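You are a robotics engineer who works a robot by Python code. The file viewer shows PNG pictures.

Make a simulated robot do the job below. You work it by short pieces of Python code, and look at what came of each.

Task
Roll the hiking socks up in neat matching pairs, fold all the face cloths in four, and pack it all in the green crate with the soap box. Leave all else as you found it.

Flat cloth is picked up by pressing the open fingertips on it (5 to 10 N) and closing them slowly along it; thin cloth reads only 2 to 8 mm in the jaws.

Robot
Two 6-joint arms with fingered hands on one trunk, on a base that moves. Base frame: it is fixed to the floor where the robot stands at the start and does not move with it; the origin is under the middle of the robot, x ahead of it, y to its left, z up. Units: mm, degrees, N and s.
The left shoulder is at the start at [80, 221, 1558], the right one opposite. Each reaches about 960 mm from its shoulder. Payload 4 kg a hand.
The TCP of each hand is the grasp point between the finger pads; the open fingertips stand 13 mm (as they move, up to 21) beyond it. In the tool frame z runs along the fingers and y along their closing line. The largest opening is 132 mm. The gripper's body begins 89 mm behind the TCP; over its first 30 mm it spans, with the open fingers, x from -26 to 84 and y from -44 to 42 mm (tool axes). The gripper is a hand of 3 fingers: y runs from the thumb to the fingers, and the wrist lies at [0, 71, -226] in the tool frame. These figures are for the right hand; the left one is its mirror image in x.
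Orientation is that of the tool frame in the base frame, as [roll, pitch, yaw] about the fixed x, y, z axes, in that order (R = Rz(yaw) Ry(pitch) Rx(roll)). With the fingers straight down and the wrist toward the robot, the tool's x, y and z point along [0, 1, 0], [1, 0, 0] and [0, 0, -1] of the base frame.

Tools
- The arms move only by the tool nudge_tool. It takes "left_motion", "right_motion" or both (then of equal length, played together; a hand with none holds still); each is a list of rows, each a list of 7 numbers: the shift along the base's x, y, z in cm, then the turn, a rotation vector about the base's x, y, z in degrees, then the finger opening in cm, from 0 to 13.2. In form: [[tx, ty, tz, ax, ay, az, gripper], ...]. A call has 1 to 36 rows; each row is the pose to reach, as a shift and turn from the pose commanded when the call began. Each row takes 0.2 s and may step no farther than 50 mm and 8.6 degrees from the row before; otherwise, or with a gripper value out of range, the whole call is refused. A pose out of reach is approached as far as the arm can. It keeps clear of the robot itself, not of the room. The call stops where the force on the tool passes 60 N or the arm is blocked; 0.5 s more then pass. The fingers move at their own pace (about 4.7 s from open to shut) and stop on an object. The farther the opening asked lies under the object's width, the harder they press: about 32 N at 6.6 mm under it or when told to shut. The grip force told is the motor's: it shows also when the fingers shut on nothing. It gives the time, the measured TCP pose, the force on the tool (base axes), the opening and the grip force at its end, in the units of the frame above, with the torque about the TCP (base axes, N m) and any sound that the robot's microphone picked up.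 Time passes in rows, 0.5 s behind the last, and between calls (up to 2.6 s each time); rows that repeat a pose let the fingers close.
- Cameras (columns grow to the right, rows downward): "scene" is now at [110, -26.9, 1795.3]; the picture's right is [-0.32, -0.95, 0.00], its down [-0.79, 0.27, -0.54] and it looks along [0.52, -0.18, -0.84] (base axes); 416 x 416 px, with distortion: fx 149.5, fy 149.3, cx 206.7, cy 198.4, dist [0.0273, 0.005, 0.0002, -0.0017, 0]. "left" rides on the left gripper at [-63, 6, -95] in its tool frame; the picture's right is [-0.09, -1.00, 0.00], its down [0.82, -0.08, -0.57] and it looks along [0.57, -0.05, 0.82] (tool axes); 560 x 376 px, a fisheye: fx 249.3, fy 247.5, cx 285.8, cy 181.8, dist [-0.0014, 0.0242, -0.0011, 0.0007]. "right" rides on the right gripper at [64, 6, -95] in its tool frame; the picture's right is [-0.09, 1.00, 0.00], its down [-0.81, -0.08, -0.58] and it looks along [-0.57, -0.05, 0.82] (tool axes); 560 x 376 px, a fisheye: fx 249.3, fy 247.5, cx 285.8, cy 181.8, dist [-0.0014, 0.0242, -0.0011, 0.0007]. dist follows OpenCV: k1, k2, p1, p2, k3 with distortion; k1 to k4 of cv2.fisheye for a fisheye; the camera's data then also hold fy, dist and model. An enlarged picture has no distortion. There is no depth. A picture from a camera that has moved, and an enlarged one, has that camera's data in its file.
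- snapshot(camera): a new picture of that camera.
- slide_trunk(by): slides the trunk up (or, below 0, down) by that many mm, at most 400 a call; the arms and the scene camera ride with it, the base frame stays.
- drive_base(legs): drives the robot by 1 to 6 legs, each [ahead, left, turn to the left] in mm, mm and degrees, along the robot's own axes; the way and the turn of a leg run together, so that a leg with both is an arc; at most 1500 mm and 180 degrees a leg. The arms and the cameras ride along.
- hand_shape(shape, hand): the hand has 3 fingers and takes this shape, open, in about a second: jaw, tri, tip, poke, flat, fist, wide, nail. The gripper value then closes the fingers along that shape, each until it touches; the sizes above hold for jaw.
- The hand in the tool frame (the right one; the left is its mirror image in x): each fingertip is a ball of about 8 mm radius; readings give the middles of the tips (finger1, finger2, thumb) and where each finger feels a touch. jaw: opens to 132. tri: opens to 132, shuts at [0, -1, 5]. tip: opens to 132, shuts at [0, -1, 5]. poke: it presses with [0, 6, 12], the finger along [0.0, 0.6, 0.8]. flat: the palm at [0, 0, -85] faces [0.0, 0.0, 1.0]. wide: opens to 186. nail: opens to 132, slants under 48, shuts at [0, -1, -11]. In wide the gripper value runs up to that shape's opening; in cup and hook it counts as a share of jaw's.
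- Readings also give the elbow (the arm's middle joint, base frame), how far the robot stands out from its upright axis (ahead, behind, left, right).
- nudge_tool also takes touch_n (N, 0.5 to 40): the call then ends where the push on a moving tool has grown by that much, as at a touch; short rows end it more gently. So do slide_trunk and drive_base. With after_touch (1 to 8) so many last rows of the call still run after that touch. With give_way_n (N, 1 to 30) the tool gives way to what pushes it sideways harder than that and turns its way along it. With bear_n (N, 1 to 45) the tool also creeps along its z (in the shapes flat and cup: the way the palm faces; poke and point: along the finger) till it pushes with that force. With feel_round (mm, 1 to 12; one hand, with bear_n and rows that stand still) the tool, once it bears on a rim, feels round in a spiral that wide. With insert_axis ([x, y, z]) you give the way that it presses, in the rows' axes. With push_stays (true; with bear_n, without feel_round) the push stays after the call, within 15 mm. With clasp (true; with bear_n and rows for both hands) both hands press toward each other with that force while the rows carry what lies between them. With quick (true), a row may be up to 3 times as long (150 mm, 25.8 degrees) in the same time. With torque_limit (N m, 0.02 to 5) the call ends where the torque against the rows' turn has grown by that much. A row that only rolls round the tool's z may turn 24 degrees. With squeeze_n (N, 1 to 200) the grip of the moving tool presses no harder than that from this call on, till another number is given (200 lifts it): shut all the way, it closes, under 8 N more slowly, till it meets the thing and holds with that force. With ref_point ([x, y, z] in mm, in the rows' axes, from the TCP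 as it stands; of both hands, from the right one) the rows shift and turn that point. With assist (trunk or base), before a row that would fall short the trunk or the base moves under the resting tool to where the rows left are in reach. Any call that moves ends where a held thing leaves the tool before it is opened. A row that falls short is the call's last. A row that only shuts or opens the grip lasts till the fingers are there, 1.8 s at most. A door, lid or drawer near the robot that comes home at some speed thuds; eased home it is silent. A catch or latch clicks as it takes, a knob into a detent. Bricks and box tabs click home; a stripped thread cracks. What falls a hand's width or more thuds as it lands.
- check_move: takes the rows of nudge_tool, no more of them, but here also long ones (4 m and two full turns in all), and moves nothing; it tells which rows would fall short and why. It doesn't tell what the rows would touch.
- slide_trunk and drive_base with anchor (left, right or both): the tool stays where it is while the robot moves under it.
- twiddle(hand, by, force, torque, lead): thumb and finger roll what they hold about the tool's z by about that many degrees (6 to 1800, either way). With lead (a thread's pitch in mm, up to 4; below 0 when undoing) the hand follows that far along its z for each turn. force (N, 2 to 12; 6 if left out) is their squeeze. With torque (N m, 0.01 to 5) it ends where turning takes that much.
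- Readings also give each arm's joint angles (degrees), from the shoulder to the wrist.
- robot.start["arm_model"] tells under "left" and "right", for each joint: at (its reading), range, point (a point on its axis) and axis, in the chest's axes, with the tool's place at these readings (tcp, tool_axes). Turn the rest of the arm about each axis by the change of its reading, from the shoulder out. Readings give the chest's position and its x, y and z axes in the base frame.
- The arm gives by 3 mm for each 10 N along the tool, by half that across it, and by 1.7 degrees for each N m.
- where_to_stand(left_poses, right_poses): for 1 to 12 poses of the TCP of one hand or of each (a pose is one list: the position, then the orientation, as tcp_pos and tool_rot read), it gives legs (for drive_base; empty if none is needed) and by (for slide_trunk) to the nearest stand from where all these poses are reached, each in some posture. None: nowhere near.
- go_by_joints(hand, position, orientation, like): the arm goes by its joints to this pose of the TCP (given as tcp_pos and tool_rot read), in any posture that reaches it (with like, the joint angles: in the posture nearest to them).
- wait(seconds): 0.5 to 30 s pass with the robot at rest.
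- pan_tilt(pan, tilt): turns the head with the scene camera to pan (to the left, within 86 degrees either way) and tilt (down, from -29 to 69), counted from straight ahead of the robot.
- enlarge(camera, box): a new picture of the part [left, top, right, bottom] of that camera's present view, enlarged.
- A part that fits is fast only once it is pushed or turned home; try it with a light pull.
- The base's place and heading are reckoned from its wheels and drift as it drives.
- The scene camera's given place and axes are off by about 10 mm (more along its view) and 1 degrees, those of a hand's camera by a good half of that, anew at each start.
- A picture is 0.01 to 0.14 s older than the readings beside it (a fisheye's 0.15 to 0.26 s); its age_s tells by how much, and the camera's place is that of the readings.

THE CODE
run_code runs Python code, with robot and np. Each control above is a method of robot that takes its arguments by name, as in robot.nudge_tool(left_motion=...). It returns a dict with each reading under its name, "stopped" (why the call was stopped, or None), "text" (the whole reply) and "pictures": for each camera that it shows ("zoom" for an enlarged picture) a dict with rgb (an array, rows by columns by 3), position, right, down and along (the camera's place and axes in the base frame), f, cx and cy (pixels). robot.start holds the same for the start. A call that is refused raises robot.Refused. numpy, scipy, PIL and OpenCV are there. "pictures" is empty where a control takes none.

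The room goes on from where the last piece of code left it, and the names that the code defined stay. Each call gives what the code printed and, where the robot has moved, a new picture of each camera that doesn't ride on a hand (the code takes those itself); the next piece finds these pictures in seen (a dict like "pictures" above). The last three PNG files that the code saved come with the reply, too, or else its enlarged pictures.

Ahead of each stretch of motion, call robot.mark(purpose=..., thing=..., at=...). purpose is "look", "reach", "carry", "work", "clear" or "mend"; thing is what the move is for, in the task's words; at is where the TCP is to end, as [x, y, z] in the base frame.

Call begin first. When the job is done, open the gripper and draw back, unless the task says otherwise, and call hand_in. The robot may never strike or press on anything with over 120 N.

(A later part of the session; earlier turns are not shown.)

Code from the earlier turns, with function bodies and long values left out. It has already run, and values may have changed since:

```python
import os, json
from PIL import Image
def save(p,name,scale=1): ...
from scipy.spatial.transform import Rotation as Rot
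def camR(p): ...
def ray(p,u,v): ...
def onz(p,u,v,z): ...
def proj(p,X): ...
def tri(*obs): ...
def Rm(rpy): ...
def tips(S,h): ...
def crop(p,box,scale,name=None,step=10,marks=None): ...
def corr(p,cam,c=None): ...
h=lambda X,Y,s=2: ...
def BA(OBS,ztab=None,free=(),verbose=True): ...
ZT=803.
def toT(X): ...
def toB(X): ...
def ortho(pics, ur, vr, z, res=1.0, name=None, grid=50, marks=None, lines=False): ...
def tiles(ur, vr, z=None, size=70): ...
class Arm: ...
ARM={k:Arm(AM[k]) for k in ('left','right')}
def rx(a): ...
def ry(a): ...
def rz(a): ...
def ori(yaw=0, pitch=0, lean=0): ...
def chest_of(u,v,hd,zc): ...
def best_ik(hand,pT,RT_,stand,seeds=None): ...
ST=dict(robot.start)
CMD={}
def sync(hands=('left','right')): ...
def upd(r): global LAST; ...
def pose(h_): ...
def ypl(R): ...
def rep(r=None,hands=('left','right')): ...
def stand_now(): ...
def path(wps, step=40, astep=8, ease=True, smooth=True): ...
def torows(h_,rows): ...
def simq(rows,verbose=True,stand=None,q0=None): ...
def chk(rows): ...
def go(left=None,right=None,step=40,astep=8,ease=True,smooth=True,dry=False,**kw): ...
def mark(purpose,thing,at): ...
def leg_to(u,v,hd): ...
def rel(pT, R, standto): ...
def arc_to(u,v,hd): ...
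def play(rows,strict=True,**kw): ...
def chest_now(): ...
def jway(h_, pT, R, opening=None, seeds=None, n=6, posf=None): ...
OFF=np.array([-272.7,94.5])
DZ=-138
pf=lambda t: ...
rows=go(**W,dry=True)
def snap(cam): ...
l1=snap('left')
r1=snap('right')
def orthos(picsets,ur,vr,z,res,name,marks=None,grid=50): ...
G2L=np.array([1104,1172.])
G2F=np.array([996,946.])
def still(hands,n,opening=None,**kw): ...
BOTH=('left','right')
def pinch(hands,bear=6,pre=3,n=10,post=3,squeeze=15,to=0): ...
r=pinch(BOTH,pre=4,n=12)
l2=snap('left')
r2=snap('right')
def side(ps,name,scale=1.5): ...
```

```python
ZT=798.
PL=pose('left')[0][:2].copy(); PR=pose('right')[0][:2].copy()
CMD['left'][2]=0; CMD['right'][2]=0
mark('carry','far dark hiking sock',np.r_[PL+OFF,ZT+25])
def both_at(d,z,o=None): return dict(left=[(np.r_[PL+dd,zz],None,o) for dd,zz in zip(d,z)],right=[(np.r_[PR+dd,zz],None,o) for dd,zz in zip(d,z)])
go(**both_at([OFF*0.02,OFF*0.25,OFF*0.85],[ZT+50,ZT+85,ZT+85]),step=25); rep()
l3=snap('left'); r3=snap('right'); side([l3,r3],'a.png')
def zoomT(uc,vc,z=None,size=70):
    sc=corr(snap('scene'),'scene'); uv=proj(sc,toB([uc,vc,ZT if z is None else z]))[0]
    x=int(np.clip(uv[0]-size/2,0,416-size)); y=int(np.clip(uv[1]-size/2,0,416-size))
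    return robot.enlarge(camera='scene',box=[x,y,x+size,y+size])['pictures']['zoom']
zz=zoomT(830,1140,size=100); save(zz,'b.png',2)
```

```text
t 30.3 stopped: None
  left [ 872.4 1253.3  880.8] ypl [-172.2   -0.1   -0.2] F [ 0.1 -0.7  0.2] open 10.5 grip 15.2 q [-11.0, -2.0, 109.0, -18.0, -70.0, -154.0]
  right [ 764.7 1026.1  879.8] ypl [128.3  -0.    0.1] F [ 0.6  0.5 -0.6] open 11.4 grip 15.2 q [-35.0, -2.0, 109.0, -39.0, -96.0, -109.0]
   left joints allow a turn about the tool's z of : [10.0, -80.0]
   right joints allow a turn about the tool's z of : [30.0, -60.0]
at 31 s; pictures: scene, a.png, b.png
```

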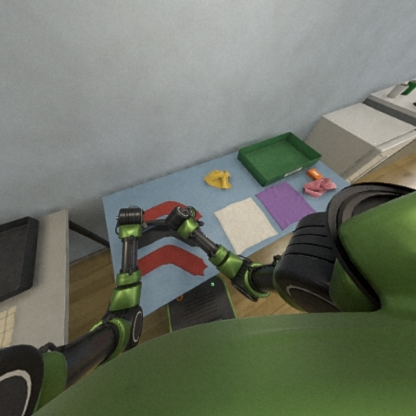

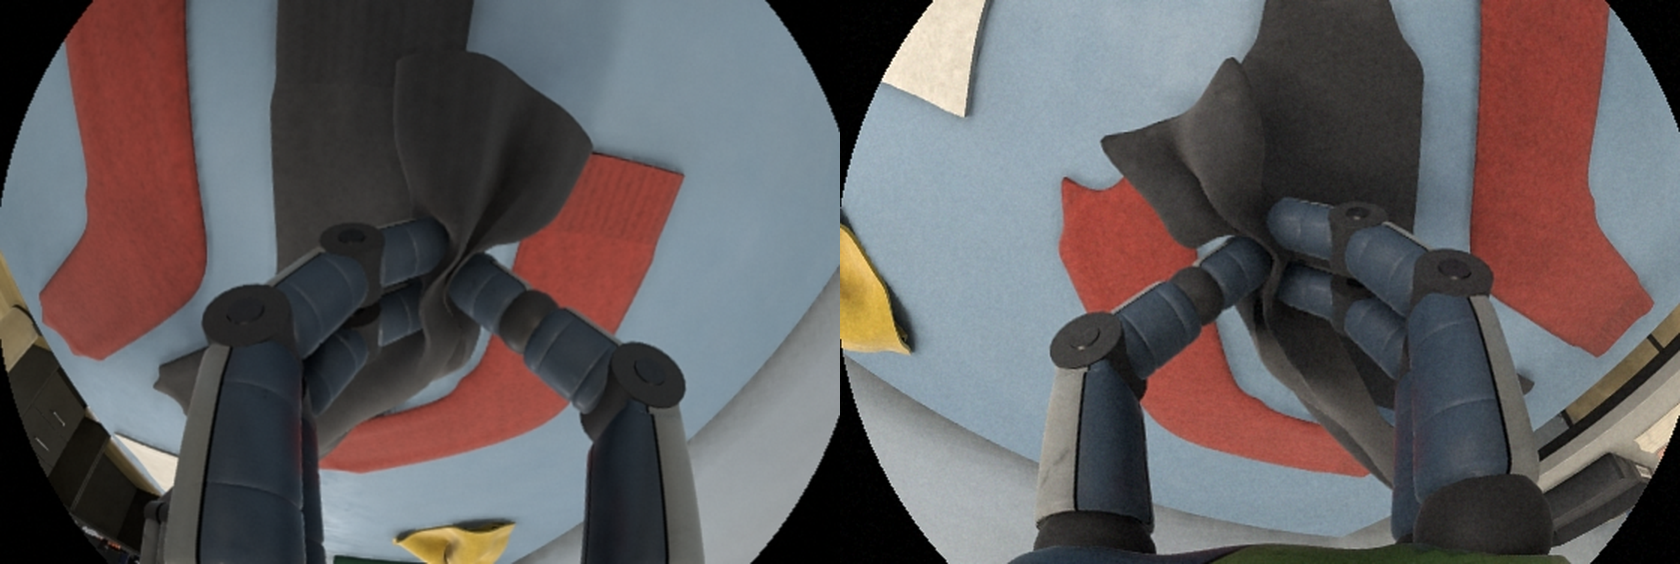

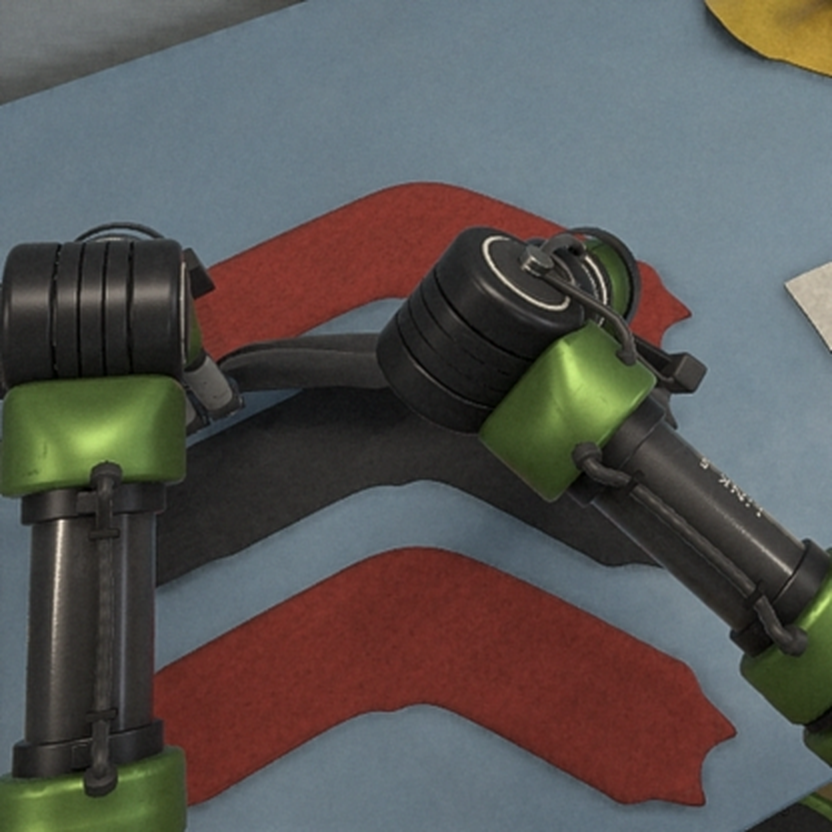

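```python
e=-OFF/np.linalg.norm(OFF)
go(**both_at([OFF+e*75,OFF+e*92,OFF+e*80,OFF+e*45,OFF+e*12,OFF],[ZT+100,ZT+92,ZT+72,ZT+48,ZT+30,ZT+23]),step=18); rep()
l3=snap('left'); r3=snap('right'); side([l3,r3],'a.png')
zz=zoomT(830,1140,size=100); save(zz,'b.png',2)
```

```text
t 34.0 stopped: None
  left [ 831.4 1267.3  818.7] ypl [-172.2   -0.1   -0.2] F [-0.1 -0.8  0.7] open 10.5 grip 15.0 q [-10.0, -10.0, 106.0, -19.0, -61.0, -150.0]
  right [ 723.3 1040.3  818.4] ypl [128.3  -0.    0.1] F [0.7 0.3 0.4] open 11.4 grip 14.9 q [-40.0, -8.0, 104.0, -40.0, -91.0, -99.0]
   left joints allow a turn about the tool's z of : [10.0, -90.0]
   right joints allow a turn about the tool's z of : [40.0, -60.0]
at 34 s; pictures: scene, a.png, b.png
```

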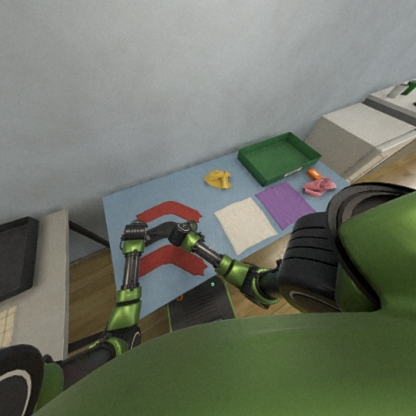

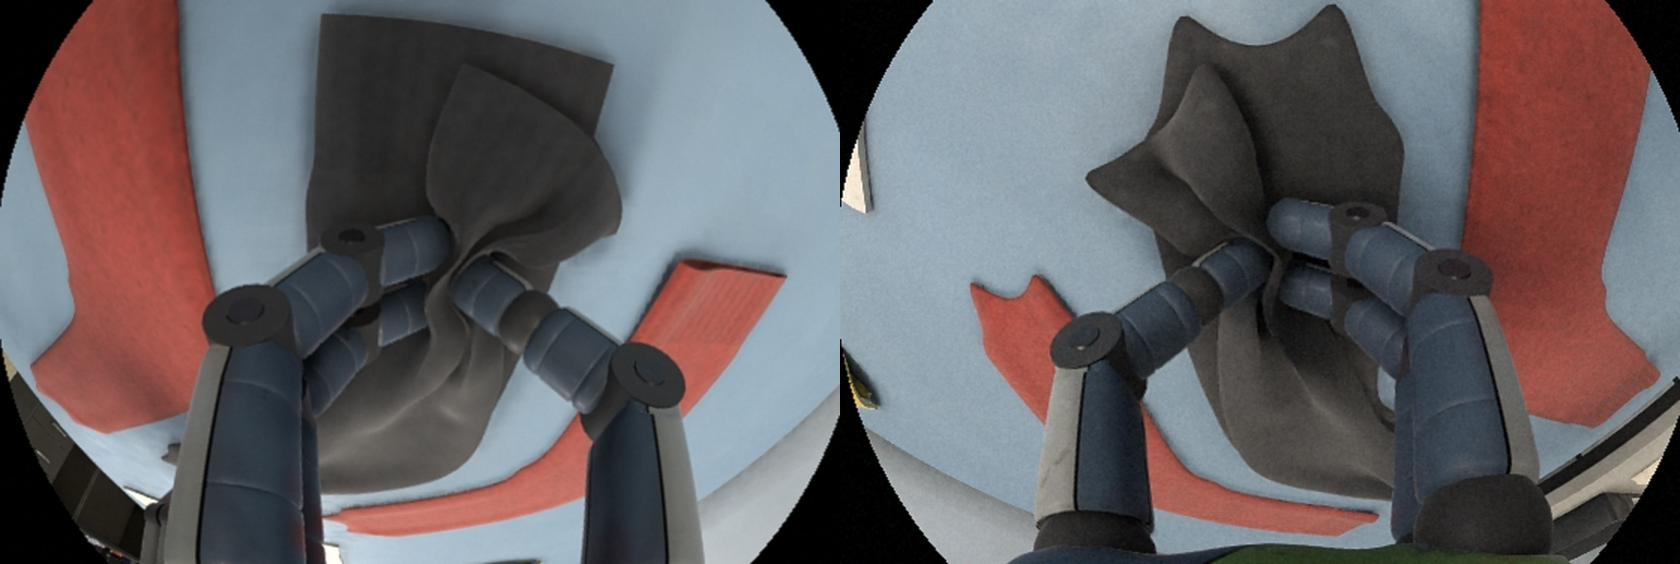

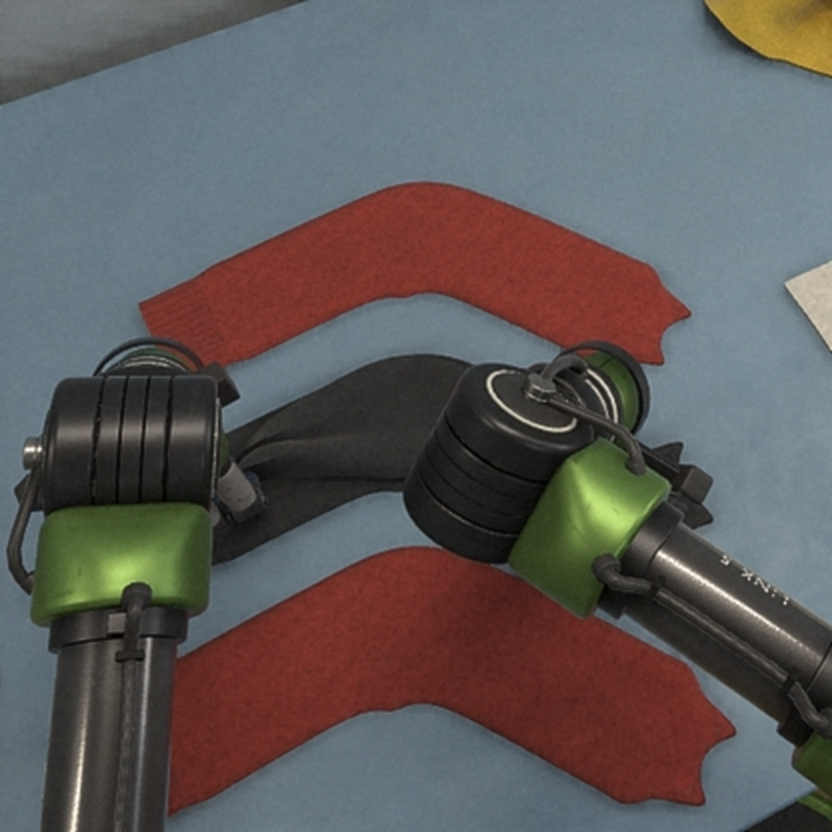

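```python
mark('clear','dark hiking socks',np.r_[PL+OFF,ZT+70])
def openat(hands,o,n=8,dz=0,**kw):
    rows={}
    for h_ in hands:
        o0=ST[h_+'_opening']
        rows[h_]=[(CMD[h_][0]+[0,0,dz],CMD[h_][1],float(x)) for x in list(np.linspace(o0,o,n+1)[1:])+[o]]
    return play(rows,strict=False,**kw)
openat(BOTH,62,n=9,dz=-1.5); rep()
l3=snap('left'); r3=snap('right'); side([l3,r3],'a.png')
```

```text
t 37.6 stopped: None
  left [ 831.  1266.8  817. ] ypl [-172.2   -0.1   -0.2] F [ 0.5 -0.  -0.1] open 61.8 grip 0.1 q [-11.0, -10.0, 106.0, -19.0, -60.0, -150.0]
  right [ 722.8 1040.1  816.9] ypl [128.3  -0.    0.1] F [ 0.1 -0.2  0.2] open 60.6 grip 0.0 q [-40.0, -8.0, 104.0, -40.0, -91.0, -98.0]
   left_mean force : [0.29, -0.28, 0.05]
   right_mean force : [0.15, 0.21, 0.37]
   left joints allow a turn about the tool's z of : [10.0, -90.0]
   right joints allow a turn about the tool's z of : [40.0, -60.0]
at 38 s; pictures: scene, a.png
```

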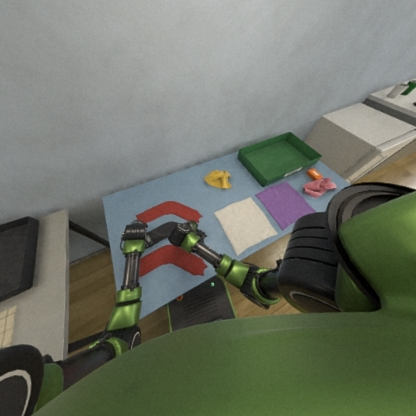

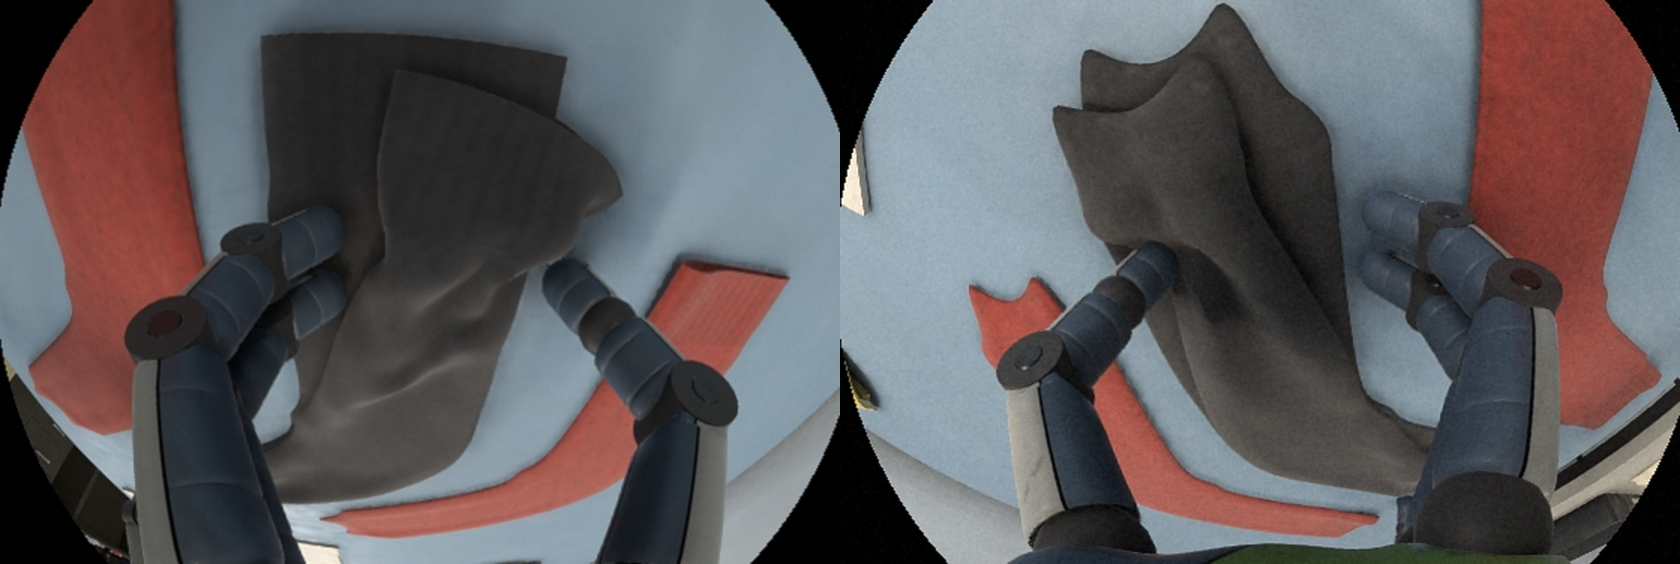

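```python
go(**both_at([OFF,OFF*0.9],[ZT+60,ZT+120]),step=25); rep()
l4=snap('left'); r4=snap('right'); side([l4,r4],'a.png')
tl=tiles((620,1050),(930,1400))
orthos([[corr(l4,'left')],[corr(r4,'right')],tl],(600,1060),(920,1400),ZT+6,0.8,'c.png')
```

```text
t 39.6 stopped: None
  left [ 858.7 1257.2  915.8] ypl [-172.2   -0.1   -0.2] F [0.8 0.1 0. ] open 61.8 grip 0.1 q [-11.0, -3.0, 116.0, -17.0, -76.0, -156.0]
  right [ 750.4 1030.7  915.2] ypl [128.3  -0.    0.1] F [-0.   0.4 -0.2] open 61.5 grip 0.1 q [-36.0, -3.0, 116.0, -40.0, -102.0, -112.0]
   left joints allow a turn about the tool's z of : [10.0, -70.0]
   right joints allow a turn about the tool's z of : [20.0, -60.0]
at 40 s; pictures: scene, a.png, c.png
```

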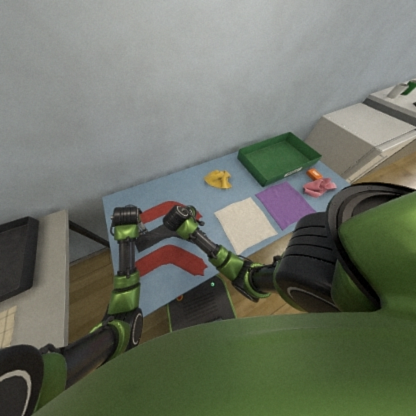

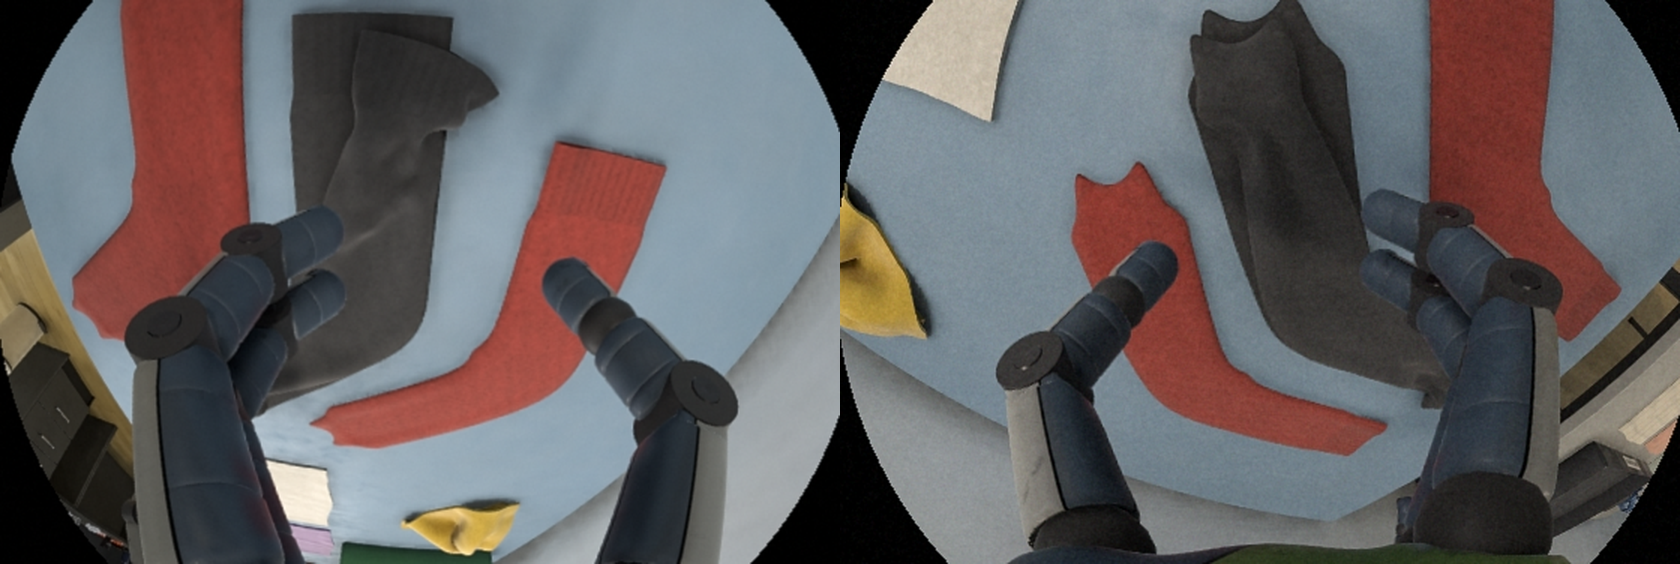

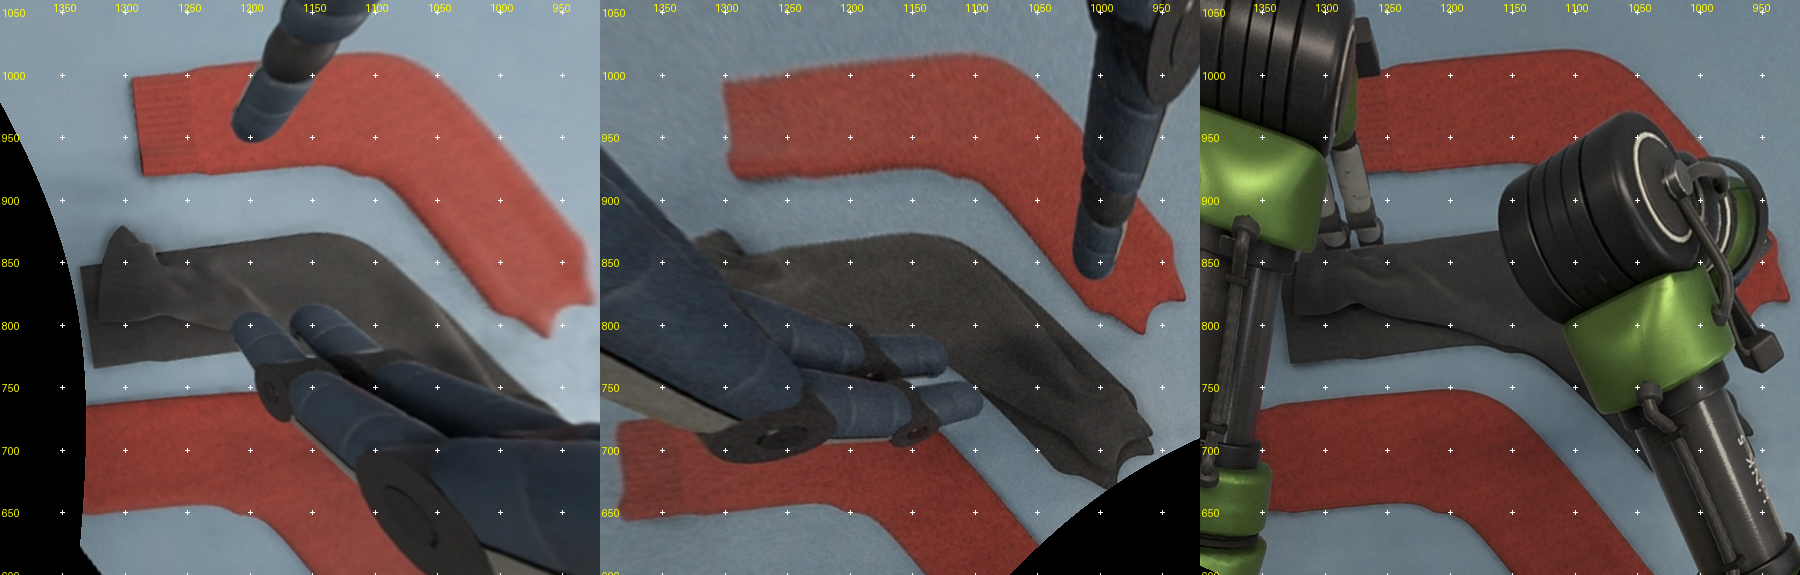

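```python
R2L=np.array([962,1251.]); R2F=np.array([847,977.])
st=stand_now()
for zc in (1420,1470,1520):
    s_=st[:3]+(zc,)
    for nm,h_,pt,yw in (('L','left',R2L,-86),('R','right',R2F,-141)):
        print(zc,nm,[[round(best_ik(h_,[*(pt+OFF*f),z_],ori(yw),s_)[0]) for f in (0,.5,.7,1)] for z_ in (ZT+14,ZT+70,ZT+140)])
print(best_ik('right',[*R2F,ZT+14],ori(-141),st))
```

```text
1420 L [[14, 7, 6, 8], [6, -1, -1, 1], [-1, -1, -1, -1]]
1420 R [[34, 22, 13, -1], [30, 19, 11, -1], [25, 15, 8, -1]]
1470 L [[22, 13, 13, 14], [13, 6, 5, 7], [3, -1, -1, -1]]
1470 R [[38, 26, 16, -1], [34, 22, 13, -1], [28, 18, 10, -1]]
1520 L [[-1, 21, 20, 21], [21, 13, 12, 13], [10, 3, 3, 4]]
1520 R [[44, 30, 19, -1], [38, 25, 16, -1], [32, 21, 12, -1]]
(np.float64(33.987477219740725), array([ -9.7,   1.4,  93.2,  25.6, -63.4, 138. ]))
at 40 s; pictures: none, as the robot has not moved
```

```python
def rotv(ax,th):
    return Rot.from_rotvec(np.radians(th)[...,None]*ax).as_matrix()
def sang(ax,a,b):
    a=a-(a@ax)[...,None]*ax if np.ndim(a)>1 else a-(a@ax)*ax
    b=b-(b@ax)[...,None]*ax if np.ndim(b)>1 else b-(b@ax)*ax
    return np.degrees(np.arctan2(np.cross(a,b)@ax,(a*b).sum(-1)))
wrap=lambda a:(a+180)%360-180
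def aik(h_,P,R):
    # analytic IK (wrist bent down branch); P (n,3), R (n,3,3) in the chest frame
    A=ARM[h_]; w0=A.pt[4]; wl=A.R.T@(w0-A.tcp); Wc=P+R@wl
    d1=sang(A.ax[0],np.broadcast_to(w0-A.pt[0],Wc.shape),Wc-A.pt[0]); R1=rotv(A.ax[0],d1)
    Wl=np.einsum('nji,nj->ni',R1,Wc-A.pt[0])+A.pt[0]-A.pt[1]
    ua=A.pt[2]-A.pt[1]; fa=w0-A.pt[2]; a_,b_=np.linalg.norm(ua),np.linalg.norm(fa); D=np.linalg.norm(Wl,axis=1)
    cs=(D**2-a_**2-b_**2)/(2*a_*b_); bend=np.degrees(np.arccos(cs.clip(-1,1)))
    d3=bend-sang(A.ax[2],ua,fa); R3=rotv(A.ax[2],d3)
    d2=sang(A.ax[1],ua+R3@fa,Wl); R2=rotv(A.ax[1],d2)
    M=np.transpose(R1@R2@R3,(0,2,1))@R@A.R.T
    t=M@A.ax[5]; ang=np.degrees(np.arccos((t@A.ax[3]).clip(-1,1)))
    s0=sang(A.ax[4],A.ax[3],A.ax[5]); d5=np.sign(s0)*ang-s0; R5=rotv(A.ax[4],d5)
    d4=sang(A.ax[3],R5@A.ax[5],t); R4=rotv(A.ax[3],d4)
    M6=np.transpose(R4@R5,(0,2,1))@M; d6=sang(A.ax[5],np.broadcast_to(A.ax[4],t.shape),M6@A.ax[4])
    q=wrap(A.at+np.c_[d1,d2,d3,d4,d5,d6])
    m=np.minimum(q-A.lo,A.hi-q); m[:,2]=np.minimum(m[:,2],bend-15); m=m.min(1)
    m=np.minimum(m,np.abs(q[:,4])-5)
    m=np.where(cs>1,-15-(D-a_-b_),m)
    return q,m
def evalst(h_,poses,stands):
    st=np.atleast_2d(np.array(stands,float)); Rc=rotv(np.array([0,0,1.]),st[:,2]); c=np.c_[st[:,0],st[:,1],st[:,3]]+Rc@np.array([5,0,0.])
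    Q=[];M=[]
    for p_,R in poses:
        q,m=aik(h_,np.einsum('nji,nj->ni',Rc,np.array(p_,float)-c),np.transpose(Rc,(0,2,1))@R); Q.append(q);M.append(m)
    return np.array(Q),np.array(M)
def search(need,us,vs,hs,zs,top=6,base_ok=True):
    G=np.array(np.meshgrid(us,vs,hs,zs)).reshape(4,-1).T.astype(float)
    if base_ok:
        ok=np.ones(len(G),bool)
        for lg in ((545,1410),(555,-107),(540,1670)):
            d=np.array(lg)-G[:,:2]; th=np.radians(G[:,2]); a_=d[:,0]*np.cos(th)+d[:,1]*np.sin(th); l_=-d[:,0]*np.sin(th)+d[:,1]*np.cos(th)
            ok&=(a_>350)|(np.abs(l_)>275)
        G=G[ok]
    m=np.min([evalst(h_,ps,G)[1].min(0) for h_,ps in need.items()],axis=0)
    i=np.argsort(-m)[:top]
    for k in i: print(G[k],round(m[k],1))
    return G[i[0]]
print(evalst('right',[pose('right')],[stand_now()]),evalst('left',[pose('left')],[stand_now()]))
rollpts=[((570,1065),-141),((680,1160),-135),((700,1230),-87),((690,1370),-87)]
rollposes=lambda pts,p0=-35,p1=60:[([*pt,ZT+25],ori(yw,pp)) for pt,yw in pts for pp in (p0,10,p1)]
for h_ in BOTH:
    print('roll',h_); search({h_:rollposes(rollpts)},range(50,420,40),range(900,1600,50),range(-40,41,10),range(1280,1581,50))
for yl,yr in ((-86,-141),(-86,39),(94,-141),(94,39)):
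    print('stack',yl,yr)
    need={'left':[([*(R2L+OFF*f),z_],ori(yl)) for f,z_ in ((0,812),(1,820))],'right':[([*(R2F+OFF*f),z_],ori(yr)) for f,z_ in ((0,812),(1,820))]}
    search(need,range(50,420,20),range(900,1600,40),range(-40,41,10),range(1280,1581,50),top=4)
```

```text
(array([[[ -36.4,   -2.9,  115.4,  -40.2, -101.5, -111.8]]]), array([[13.5]])) (array([[[ -10.7,   -3.3,  115.9,  -17.1,  -76.4, -155.4]]]), array([[16.6]]))
roll left
[ 170.  950.  -20. 1430.] 11.8
[ 370.  900.   30. 1430.] 11.7
[ 290.  900.   10. 1430.] 11.7
[ 170. 1000.  -30. 1480.] 11.6
[ 330.  900.   20. 1430.] 11.4
[ 250.  900.    0. 1430.] 11.4
roll right
[ 170. 1350.   10. 1430.] 11.8
[ 170. 1300.   20. 1430.] 11.6
[ 170. 1350.   20. 1480.] 10.9
[ 170. 1250.   30. 1430.] 10.6
[ 130. 1300.   30. 1430.] 10.5
[ 210. 1300.   20. 1430.] 10.4
stack -86 -141
[ 410. 1100.  -10. 1530.] 27.1
[ 410. 1060.  -10. 1530.] 25.8
[ 410. 1060.  -20. 1530.] 25.2
[ 390. 1060.  -10. 1530.] 24.4
stack -86 39
[ 410.  940.    0. 1530.] 5.0
[ 410.  980.    0. 1530.] 3.0
[ 390.  980.    0. 1530.] 2.3
[ 410. 1020.    0. 1530.] 1.5
stack 94 -141
[ 410. 1140.  -10. 1530.] 25.3
[ 410. 1100.    0. 1530.] 22.7
[ 250. 1220.  -20. 1430.] 21.3
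[ 310. 1220.  -30. 1480.] 20.2
stack 94 39
[ 410.  940.    0. 1530.] 5.0
[ 410.  980.    0. 1530.] 3.0
[ 390.  980.    0. 1530.] 2.3
[ 410. 1100.   10. 1530.] 2.2
at 40 s; pictures: none, as the robot has not moved
```

```python
def prange(h_,pt,yw,st,z=None,lean=0,mm=3):
    ps=np.arange(-90,91,5)
    m=evalst(h_,[([*pt,ZT+25 if z is None else z],ori(yw,pp,lean)) for pp in ps],[st])[1][:,0]
    i=int(np.argmin(np.abs(ps-15)))
    if m[i]<mm: return None
    a_=i;b_=i
    while a_>0 and m[a_-1]>=mm:a_-=1
    while b_<len(ps)-1 and m[b_+1]>=mm:b_+=1
    return (int(ps[a_]),int(ps[b_]))
for s_ in [st,st[:3]+(1480,),(300,1100,0,1450),(250,1050,0,1430),(300,1000,10,1430),(290,900,10,1430),(370,1000,20,1430),(400,1000,20,1480),(400,1100,0,1480)]:
    print(np.round(s_),[prange('left',pt,yw,s_) for pt,yw in rollpts],[prange('left',np.array(pt)-OFF/2,yw,s_) for pt,yw in rollpts])
R2F=np.array([838,969.])
for zc in (1420,1470,1520):
    s_=st[:3]+(zc,)
    for h_,pt,yw,pp in (('left',R2L,-86,0),('left',R2L,-86,20),('right',R2F,129,0)):
        print(zc,h_,pp,[np.round(evalst(h_,[([*(pt+OFF*f),z_],ori(yw,pp)) for f in (0,.5,.7,1)],[s_])[1][:,0]).tolist() for z_ in (ZT+14,ZT+70,ZT+140)])
```

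```text
[ 350. 1147.   -8. 1420.] [(5, 90), (-20, 90), (15, 90), (-10, 90)] [(-35, 90), (-60, 80), (10, 90), (-10, 90)]
[ 350. 1147.   -8. 1480.] [(-10, 90), (-30, 90), (5, 90), (-20, 90)] [(-40, 75), (-45, 65), (-10, 90), (-30, 85)]
[ 300 1100    0 1450] [(-20, 90), (-55, 85), (0, 90), (-35, 90)] [(-45, 70), (-50, 55), (-20, 85), (-40, 80)]
[ 250 1050    0 1430] [(-40, 90), (-70, 80), (-10, 90), (-50, 85)] [(-55, 70), (-55, 50), (-20, 75), (-35, 65)]
[ 300 1000   10 1430] [(-40, 90), (-70, 80), (-20, 90), (-60, 80)] [(-65, 70), (-60, 50), (-30, 75), (-40, 65)]
[ 290  900   10 1430] [(-50, 90), (-85, 75), (-55, 85), (-70, 65)] [(-75, 70), (-70, 50), (-35, 65), (-45, 50)]
[ 370 1000   20 1430] [(-25, 90), (-65, 85), (-15, 90), (-60, 85)] [(-65, 80), (-65, 60), (-35, 85), (-50, 70)]
[ 400 1000   20 1480] [(-25, 90), (-60, 80), (-20, 90), (-55, 80)] [(-55, 75), (-55, 55), (-30, 80), (-45, 65)]
[ 400 1100    0 1480] [(-5, 90), (-30, 90), (0, 90), (-25, 90)] [(-40, 85), (-50, 70), (-10, 90), (-30, 90)]
1420 left 0 [[14.0, 7.0, 6.0, 8.0], [6.0, -1.0, -1.0, 1.0], [-3.0, -9.0, -10.0, -9.0]]
1420 left 20 [[20.0, 15.0, 15.0, 20.0], [11.0, 6.0, 7.0, 11.0], [1.0, -5.0, -5.0, -1.0]]
1420 right 0 [[37.0, 26.0, 21.0, 10.0], [29.0, 19.0, 14.0, 3.0], [20.0, 10.0, 4.0, -6.0]]
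1470 left 0 [[19.0, 13.0, 13.0, 14.0], [13.0, 6.0, 5.0, 7.0], [3.0, -3.0, -3.0, -2.0]]
1470 left 20 [[28.0, 22.0, 23.0, 27.0], [19.0, 14.0, 14.0, 19.0], [8.0, 3.0, 3.0, 8.0]]
1470 right 0 [[43.0, 33.0, 27.0, 16.0], [36.0, 26.0, 20.0, 9.0], [26.0, 17.0, 11.0, 0.0]]
1520 left 0 [[-17.0, 21.0, 20.0, 21.0], [21.0, 13.0, 12.0, 13.0], [10.0, 3.0, 3.0, 4.0]]
1520 left 20 [[15.0, 31.0, 31.0, 35.0], [27.0, 22.0, 22.0, 26.0], [15.0, 11.0, 11.0, 16.0]]
1520 right 0 [[43.0, 39.0, 34.0, 23.0], [42.0, 32.0, 26.0, 16.0], [33.0, 23.0, 18.0, 7.0]]
at 40 s; pictures: none, as the robot has not moved
```

```python
YL=-92; YR=129
ch=np.r_[(R2L-R2F)/np.linalg.norm(R2L-R2F),0]
def tilt(R,a): return Rot.from_rotvec(-np.radians(a)*ch).as_matrix()@R
print(tilt(ori(YL),30)[:,2]*100)
prof=[(288,60,5),(283,130,25),(250,178,35),(170,178,35),(125,150,35),(112,122,32),(85,88,25),(45,55,12),(12,32,3),(0,25,0)]
for zc in (1420,1450):
  for h_,pt,yw in (('left',R2L,YL),('right',R2F,YR)):
    print(zc,h_,np.round(evalst(h_,[([*(pt+OFF+e*d),ZT+z_],tilt(ori(yw),a_)) for d,z_,a_ in prof],[st[:3]+(zc,)])[1][:,0]))
W=dict(left=[(np.r_[R2L+[-25,0],ZT+75],ori(-110),38),(np.r_[R2L,ZT+45],ori(YL),38)],right=[(np.r_[R2F+[-25,12],ZT+75],ori(YR),32),(np.r_[R2F,ZT+45],ori(YR),32)])
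rows=go(**W,dry=True)
```

```text
[ 45.8 -20.1 -86.6]
1420 left [13. 17. 19. 17. 14. 17. 21. 16. 11. 10.]
1420 right [33. 34. 26. 20. 12. 11. 10.  9.  9.  9.]
1450 left [17. 21. 24. 20. 19. 22. 26. 20. 15. 14.]
1450 right [37. 38. 30. 21. 13. 13. 12. 12. 12. 13.]
left 12 margins [20, 27, 33, 30, 27, 25, 22, 19, 17, 15, 13, 13] end q [ -12.   25.   66.  -39. -102.  -78.] max dq 8
right 12 margins [14, 15, 16, 18, 19, 21, 23, 25, 27, 29, 31, 33] end q [ -22.    4.   95.  -36.  -82. -115.] max dq 4
every row is in reach
left fingertips at the last pose, as now bent (base frame): [[1259.0, 886.0, 836.0], [1281.0, 878.0, 836.0], [1295.0, 957.0, 837.0]]
right fingertips at the last pose, as now bent (base frame): [[1057.0, 715.0, 835.0], [1080.0, 724.0, 835.0], [1098.0, 646.0, 836.0]]
at 40 s; pictures: scene
```

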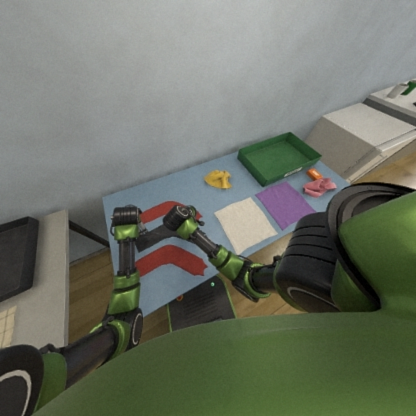

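```python
mark('reach','far red hiking sock',np.r_[R2L,ZT+14])
W['left'].append((np.r_[R2L,ZT+18],ori(YL),38)); W['right'].append((np.r_[R2F,ZT+18],ori(YR),32))
go(**W); rep()
l5=snap('left'); r5=snap('right')
r=pinch(BOTH,pre=4,n=8,post=2); rep()
l6=snap('left'); r6=snap('right'); side([l5,r5],'a.png'); side([l6,r6],'b.png')
```

```text
t 42.7 stopped: None
  left [ 960.5 1251.1  816.1] ypl [-91.8   0.2   0.2] F [-1.4 -0.2  7.1] open 37.2 grip 0.1 q [-12.0, 24.0, 63.0, -38.0, -99.0, -75.0]
  right [837.6 968.1 815.6] ypl [128.8   0.1  -0.4] F [0.4 0.5 5.9] open 31.2 grip 0.1 q [-22.0, 4.0, 92.0, -37.0, -79.0, -112.0]
   left joints allow a turn about the tool's z of : [90.0, -40.0]
   right joints allow a turn about the tool's z of : [60.0, -50.0]
t 49.7 stopped: None
  left [ 960.6 1250.8  813.6] ypl [-91.9   0.2   0.1] F [-0.6 -1.4  6.1] open 7.8 grip 14.6 q [-12.0, 25.0, 63.0, -38.0, -98.0, -75.0]
  right [837.6 968.4 813.1] ypl [128.8   0.1  -0.4] F [0.  1.6 6.8] open 4.5 grip 14.5 q [-22.0, 4.0, 91.0, -37.0, -78.0, -111.0]
   left_mean force : [-0.35, -0.85, 5.57]
   right_mean force : [0.28, 0.5, 5.75]
   left joints allow a turn about the tool's z of : [90.0, -50.0]
   right joints allow a turn about the tool's z of : [60.0, -50.0]
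at 50 s; pictures: scene, a.png, b.png
```

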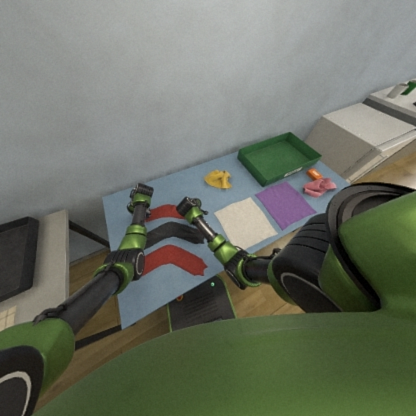

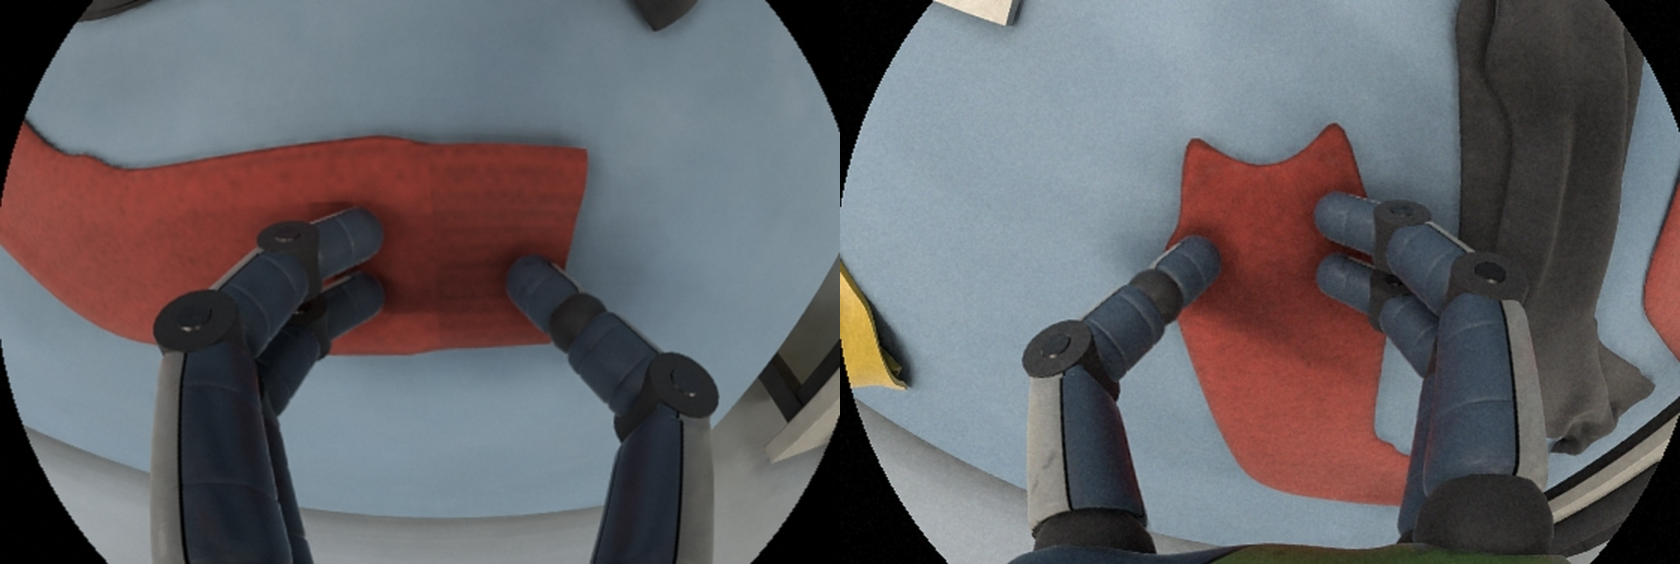

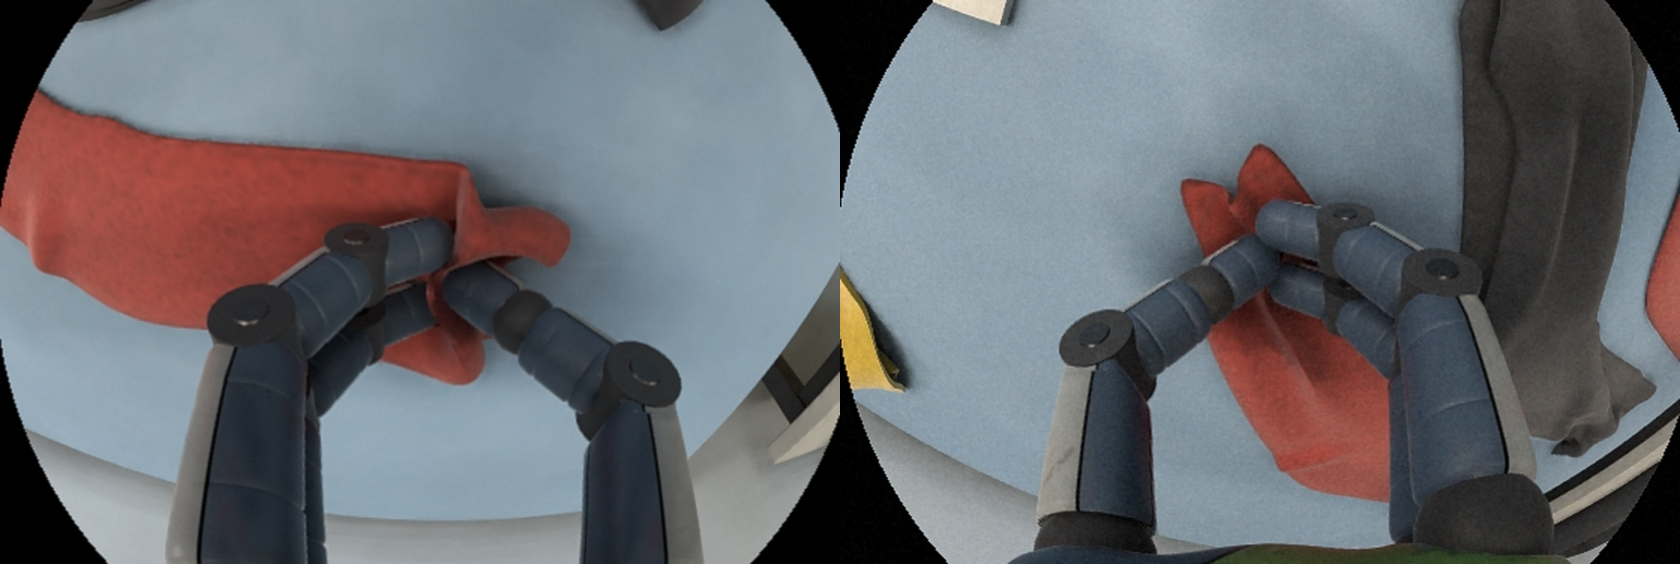

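```python
print(ST['left_fingertips'],ST['right_fingertips'])
CMD['left'][2]=0; CMD['right'][2]=0
PL=R2L+np.array([1,-17.]); PR=R2F.copy()
mark('carry','far red hiking sock',np.r_[PL+OFF,ZT+25])
def carry(prof): return dict(left=[(np.r_[PL+OFF+e*d,ZT+z_],tilt(ori(YL),a_),0) for d,z_,a_ in prof],right=[(np.r_[PR+OFF+e*d,ZT+z_],tilt(ori(YR),a_),0) for d,z_,a_ in prof])
go(**carry([(288,60,5),(283,130,25),(250,172,35),(170,172,35),(125,150,35)]),step=25); rep()
l6=snap('left'); r6=snap('right'); side([l6,r6],'a.png')
zz=zoomT(760,1160,size=100); save(zz,'b.png',2)
```

```text
[[-11.7, 7.5, 2.9], [12.7, 7.5, 3.4], [0.1, -6.8, 1.1]] [[11.4, 4.4, 3.1], [-12.2, 6.1, 2.8], [-0.3, -5.0, 1.2]]
t 53.8 stopped: None
  left [ 807.9 1288.6  946.2] ypl [-95.6  12.3  32.8] F [ 0.2 -1.5 -0.1] open 5.7 grip 14.5 q [-13.0, -20.0, 132.0, -36.0, -92.0, -68.0]
  right [ 683.8 1022.7  944.7] ypl [124.1 -30.8 -17.4] F [ 0.7  2.  -1.6] open 3.0 grip 15.0 q [-65.0, -20.0, 123.0, -75.0, -103.0, -84.0]
   left joints allow a turn about the tool's z of : [80.0, -40.0]
   right joints allow a turn about the tool's z of : [20.0, -80.0]
at 54 s; pictures: scene, a.png, b.png
```

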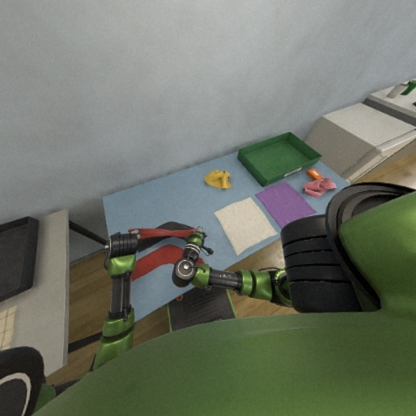

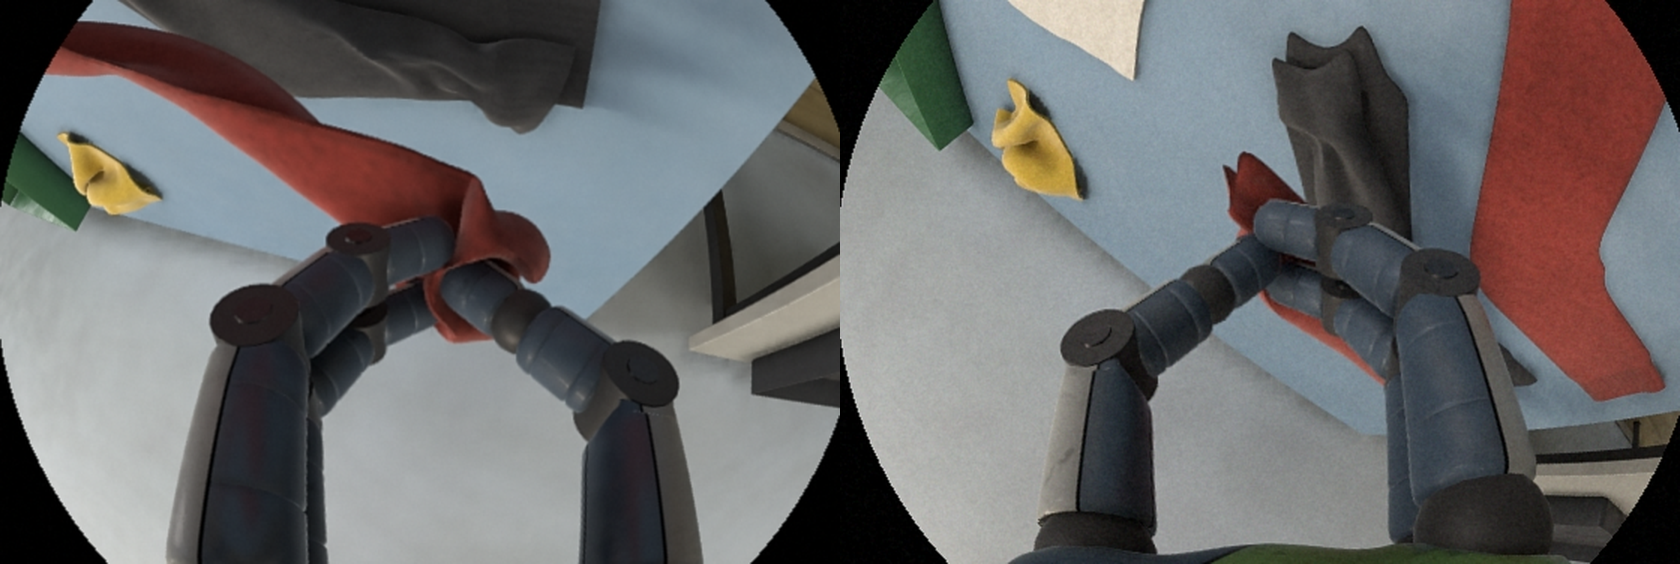

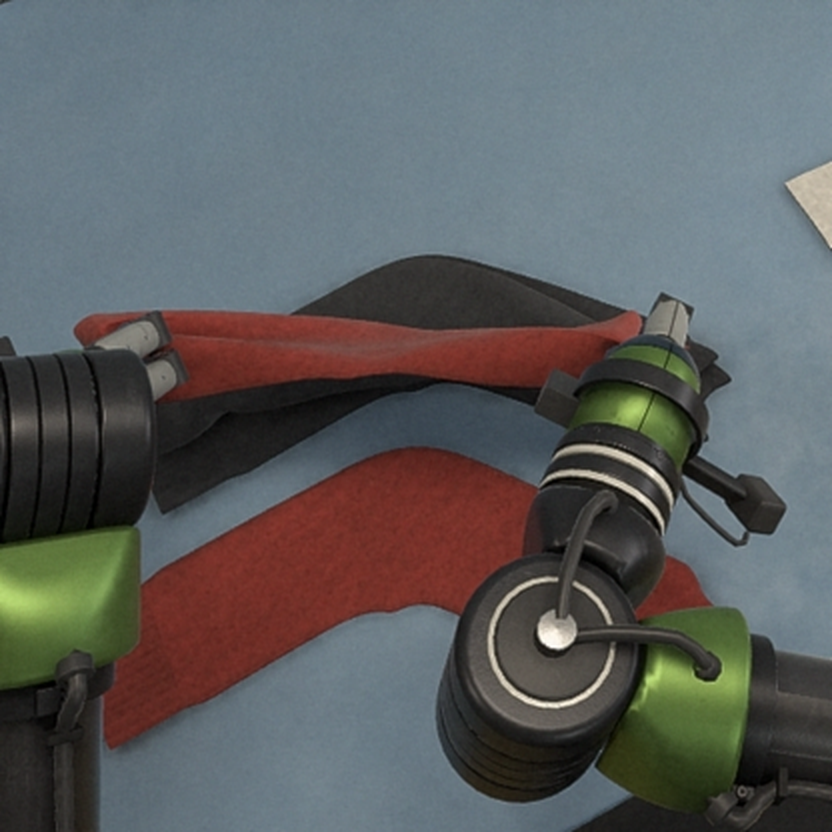

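```python
PL=PL+np.array([0,-5.]); PR=PR+np.array([1,2.])
go(**carry([(122,112,33),(112,88,28),(82,62,20),(42,42,10),(12,30,3),(0,26,0)]),step=18); rep()
l6=snap('left'); r6=snap('right'); side([l6,r6],'a.png')
zz=zoomT(700,1180,size=100); save(zz,'b.png',2)
```

```text
t 56.8 stopped: None
  left [ 689.9 1324.5  822.5] ypl [-91.9  -0.1  -0.3] F [ 1.  -1.3  0.7] open 5.4 grip 14.7 q [-16.0, -20.0, 115.0, -39.0, -108.0, -77.0]
  right [ 566.3 1065.8  821. ] ypl [129.   -0.2   0.3] F [1.  0.3 0.5] open 3.0 grip 15.2 q [-66.0, -22.0, 116.0, -39.0, -106.0, -77.0]
   left joints allow a turn about the tool's z of : [90.0, -10.0]
   right joints allow a turn about the tool's z of : [10.0, -80.0]
at 57 s; pictures: scene, a.png, b.png
```

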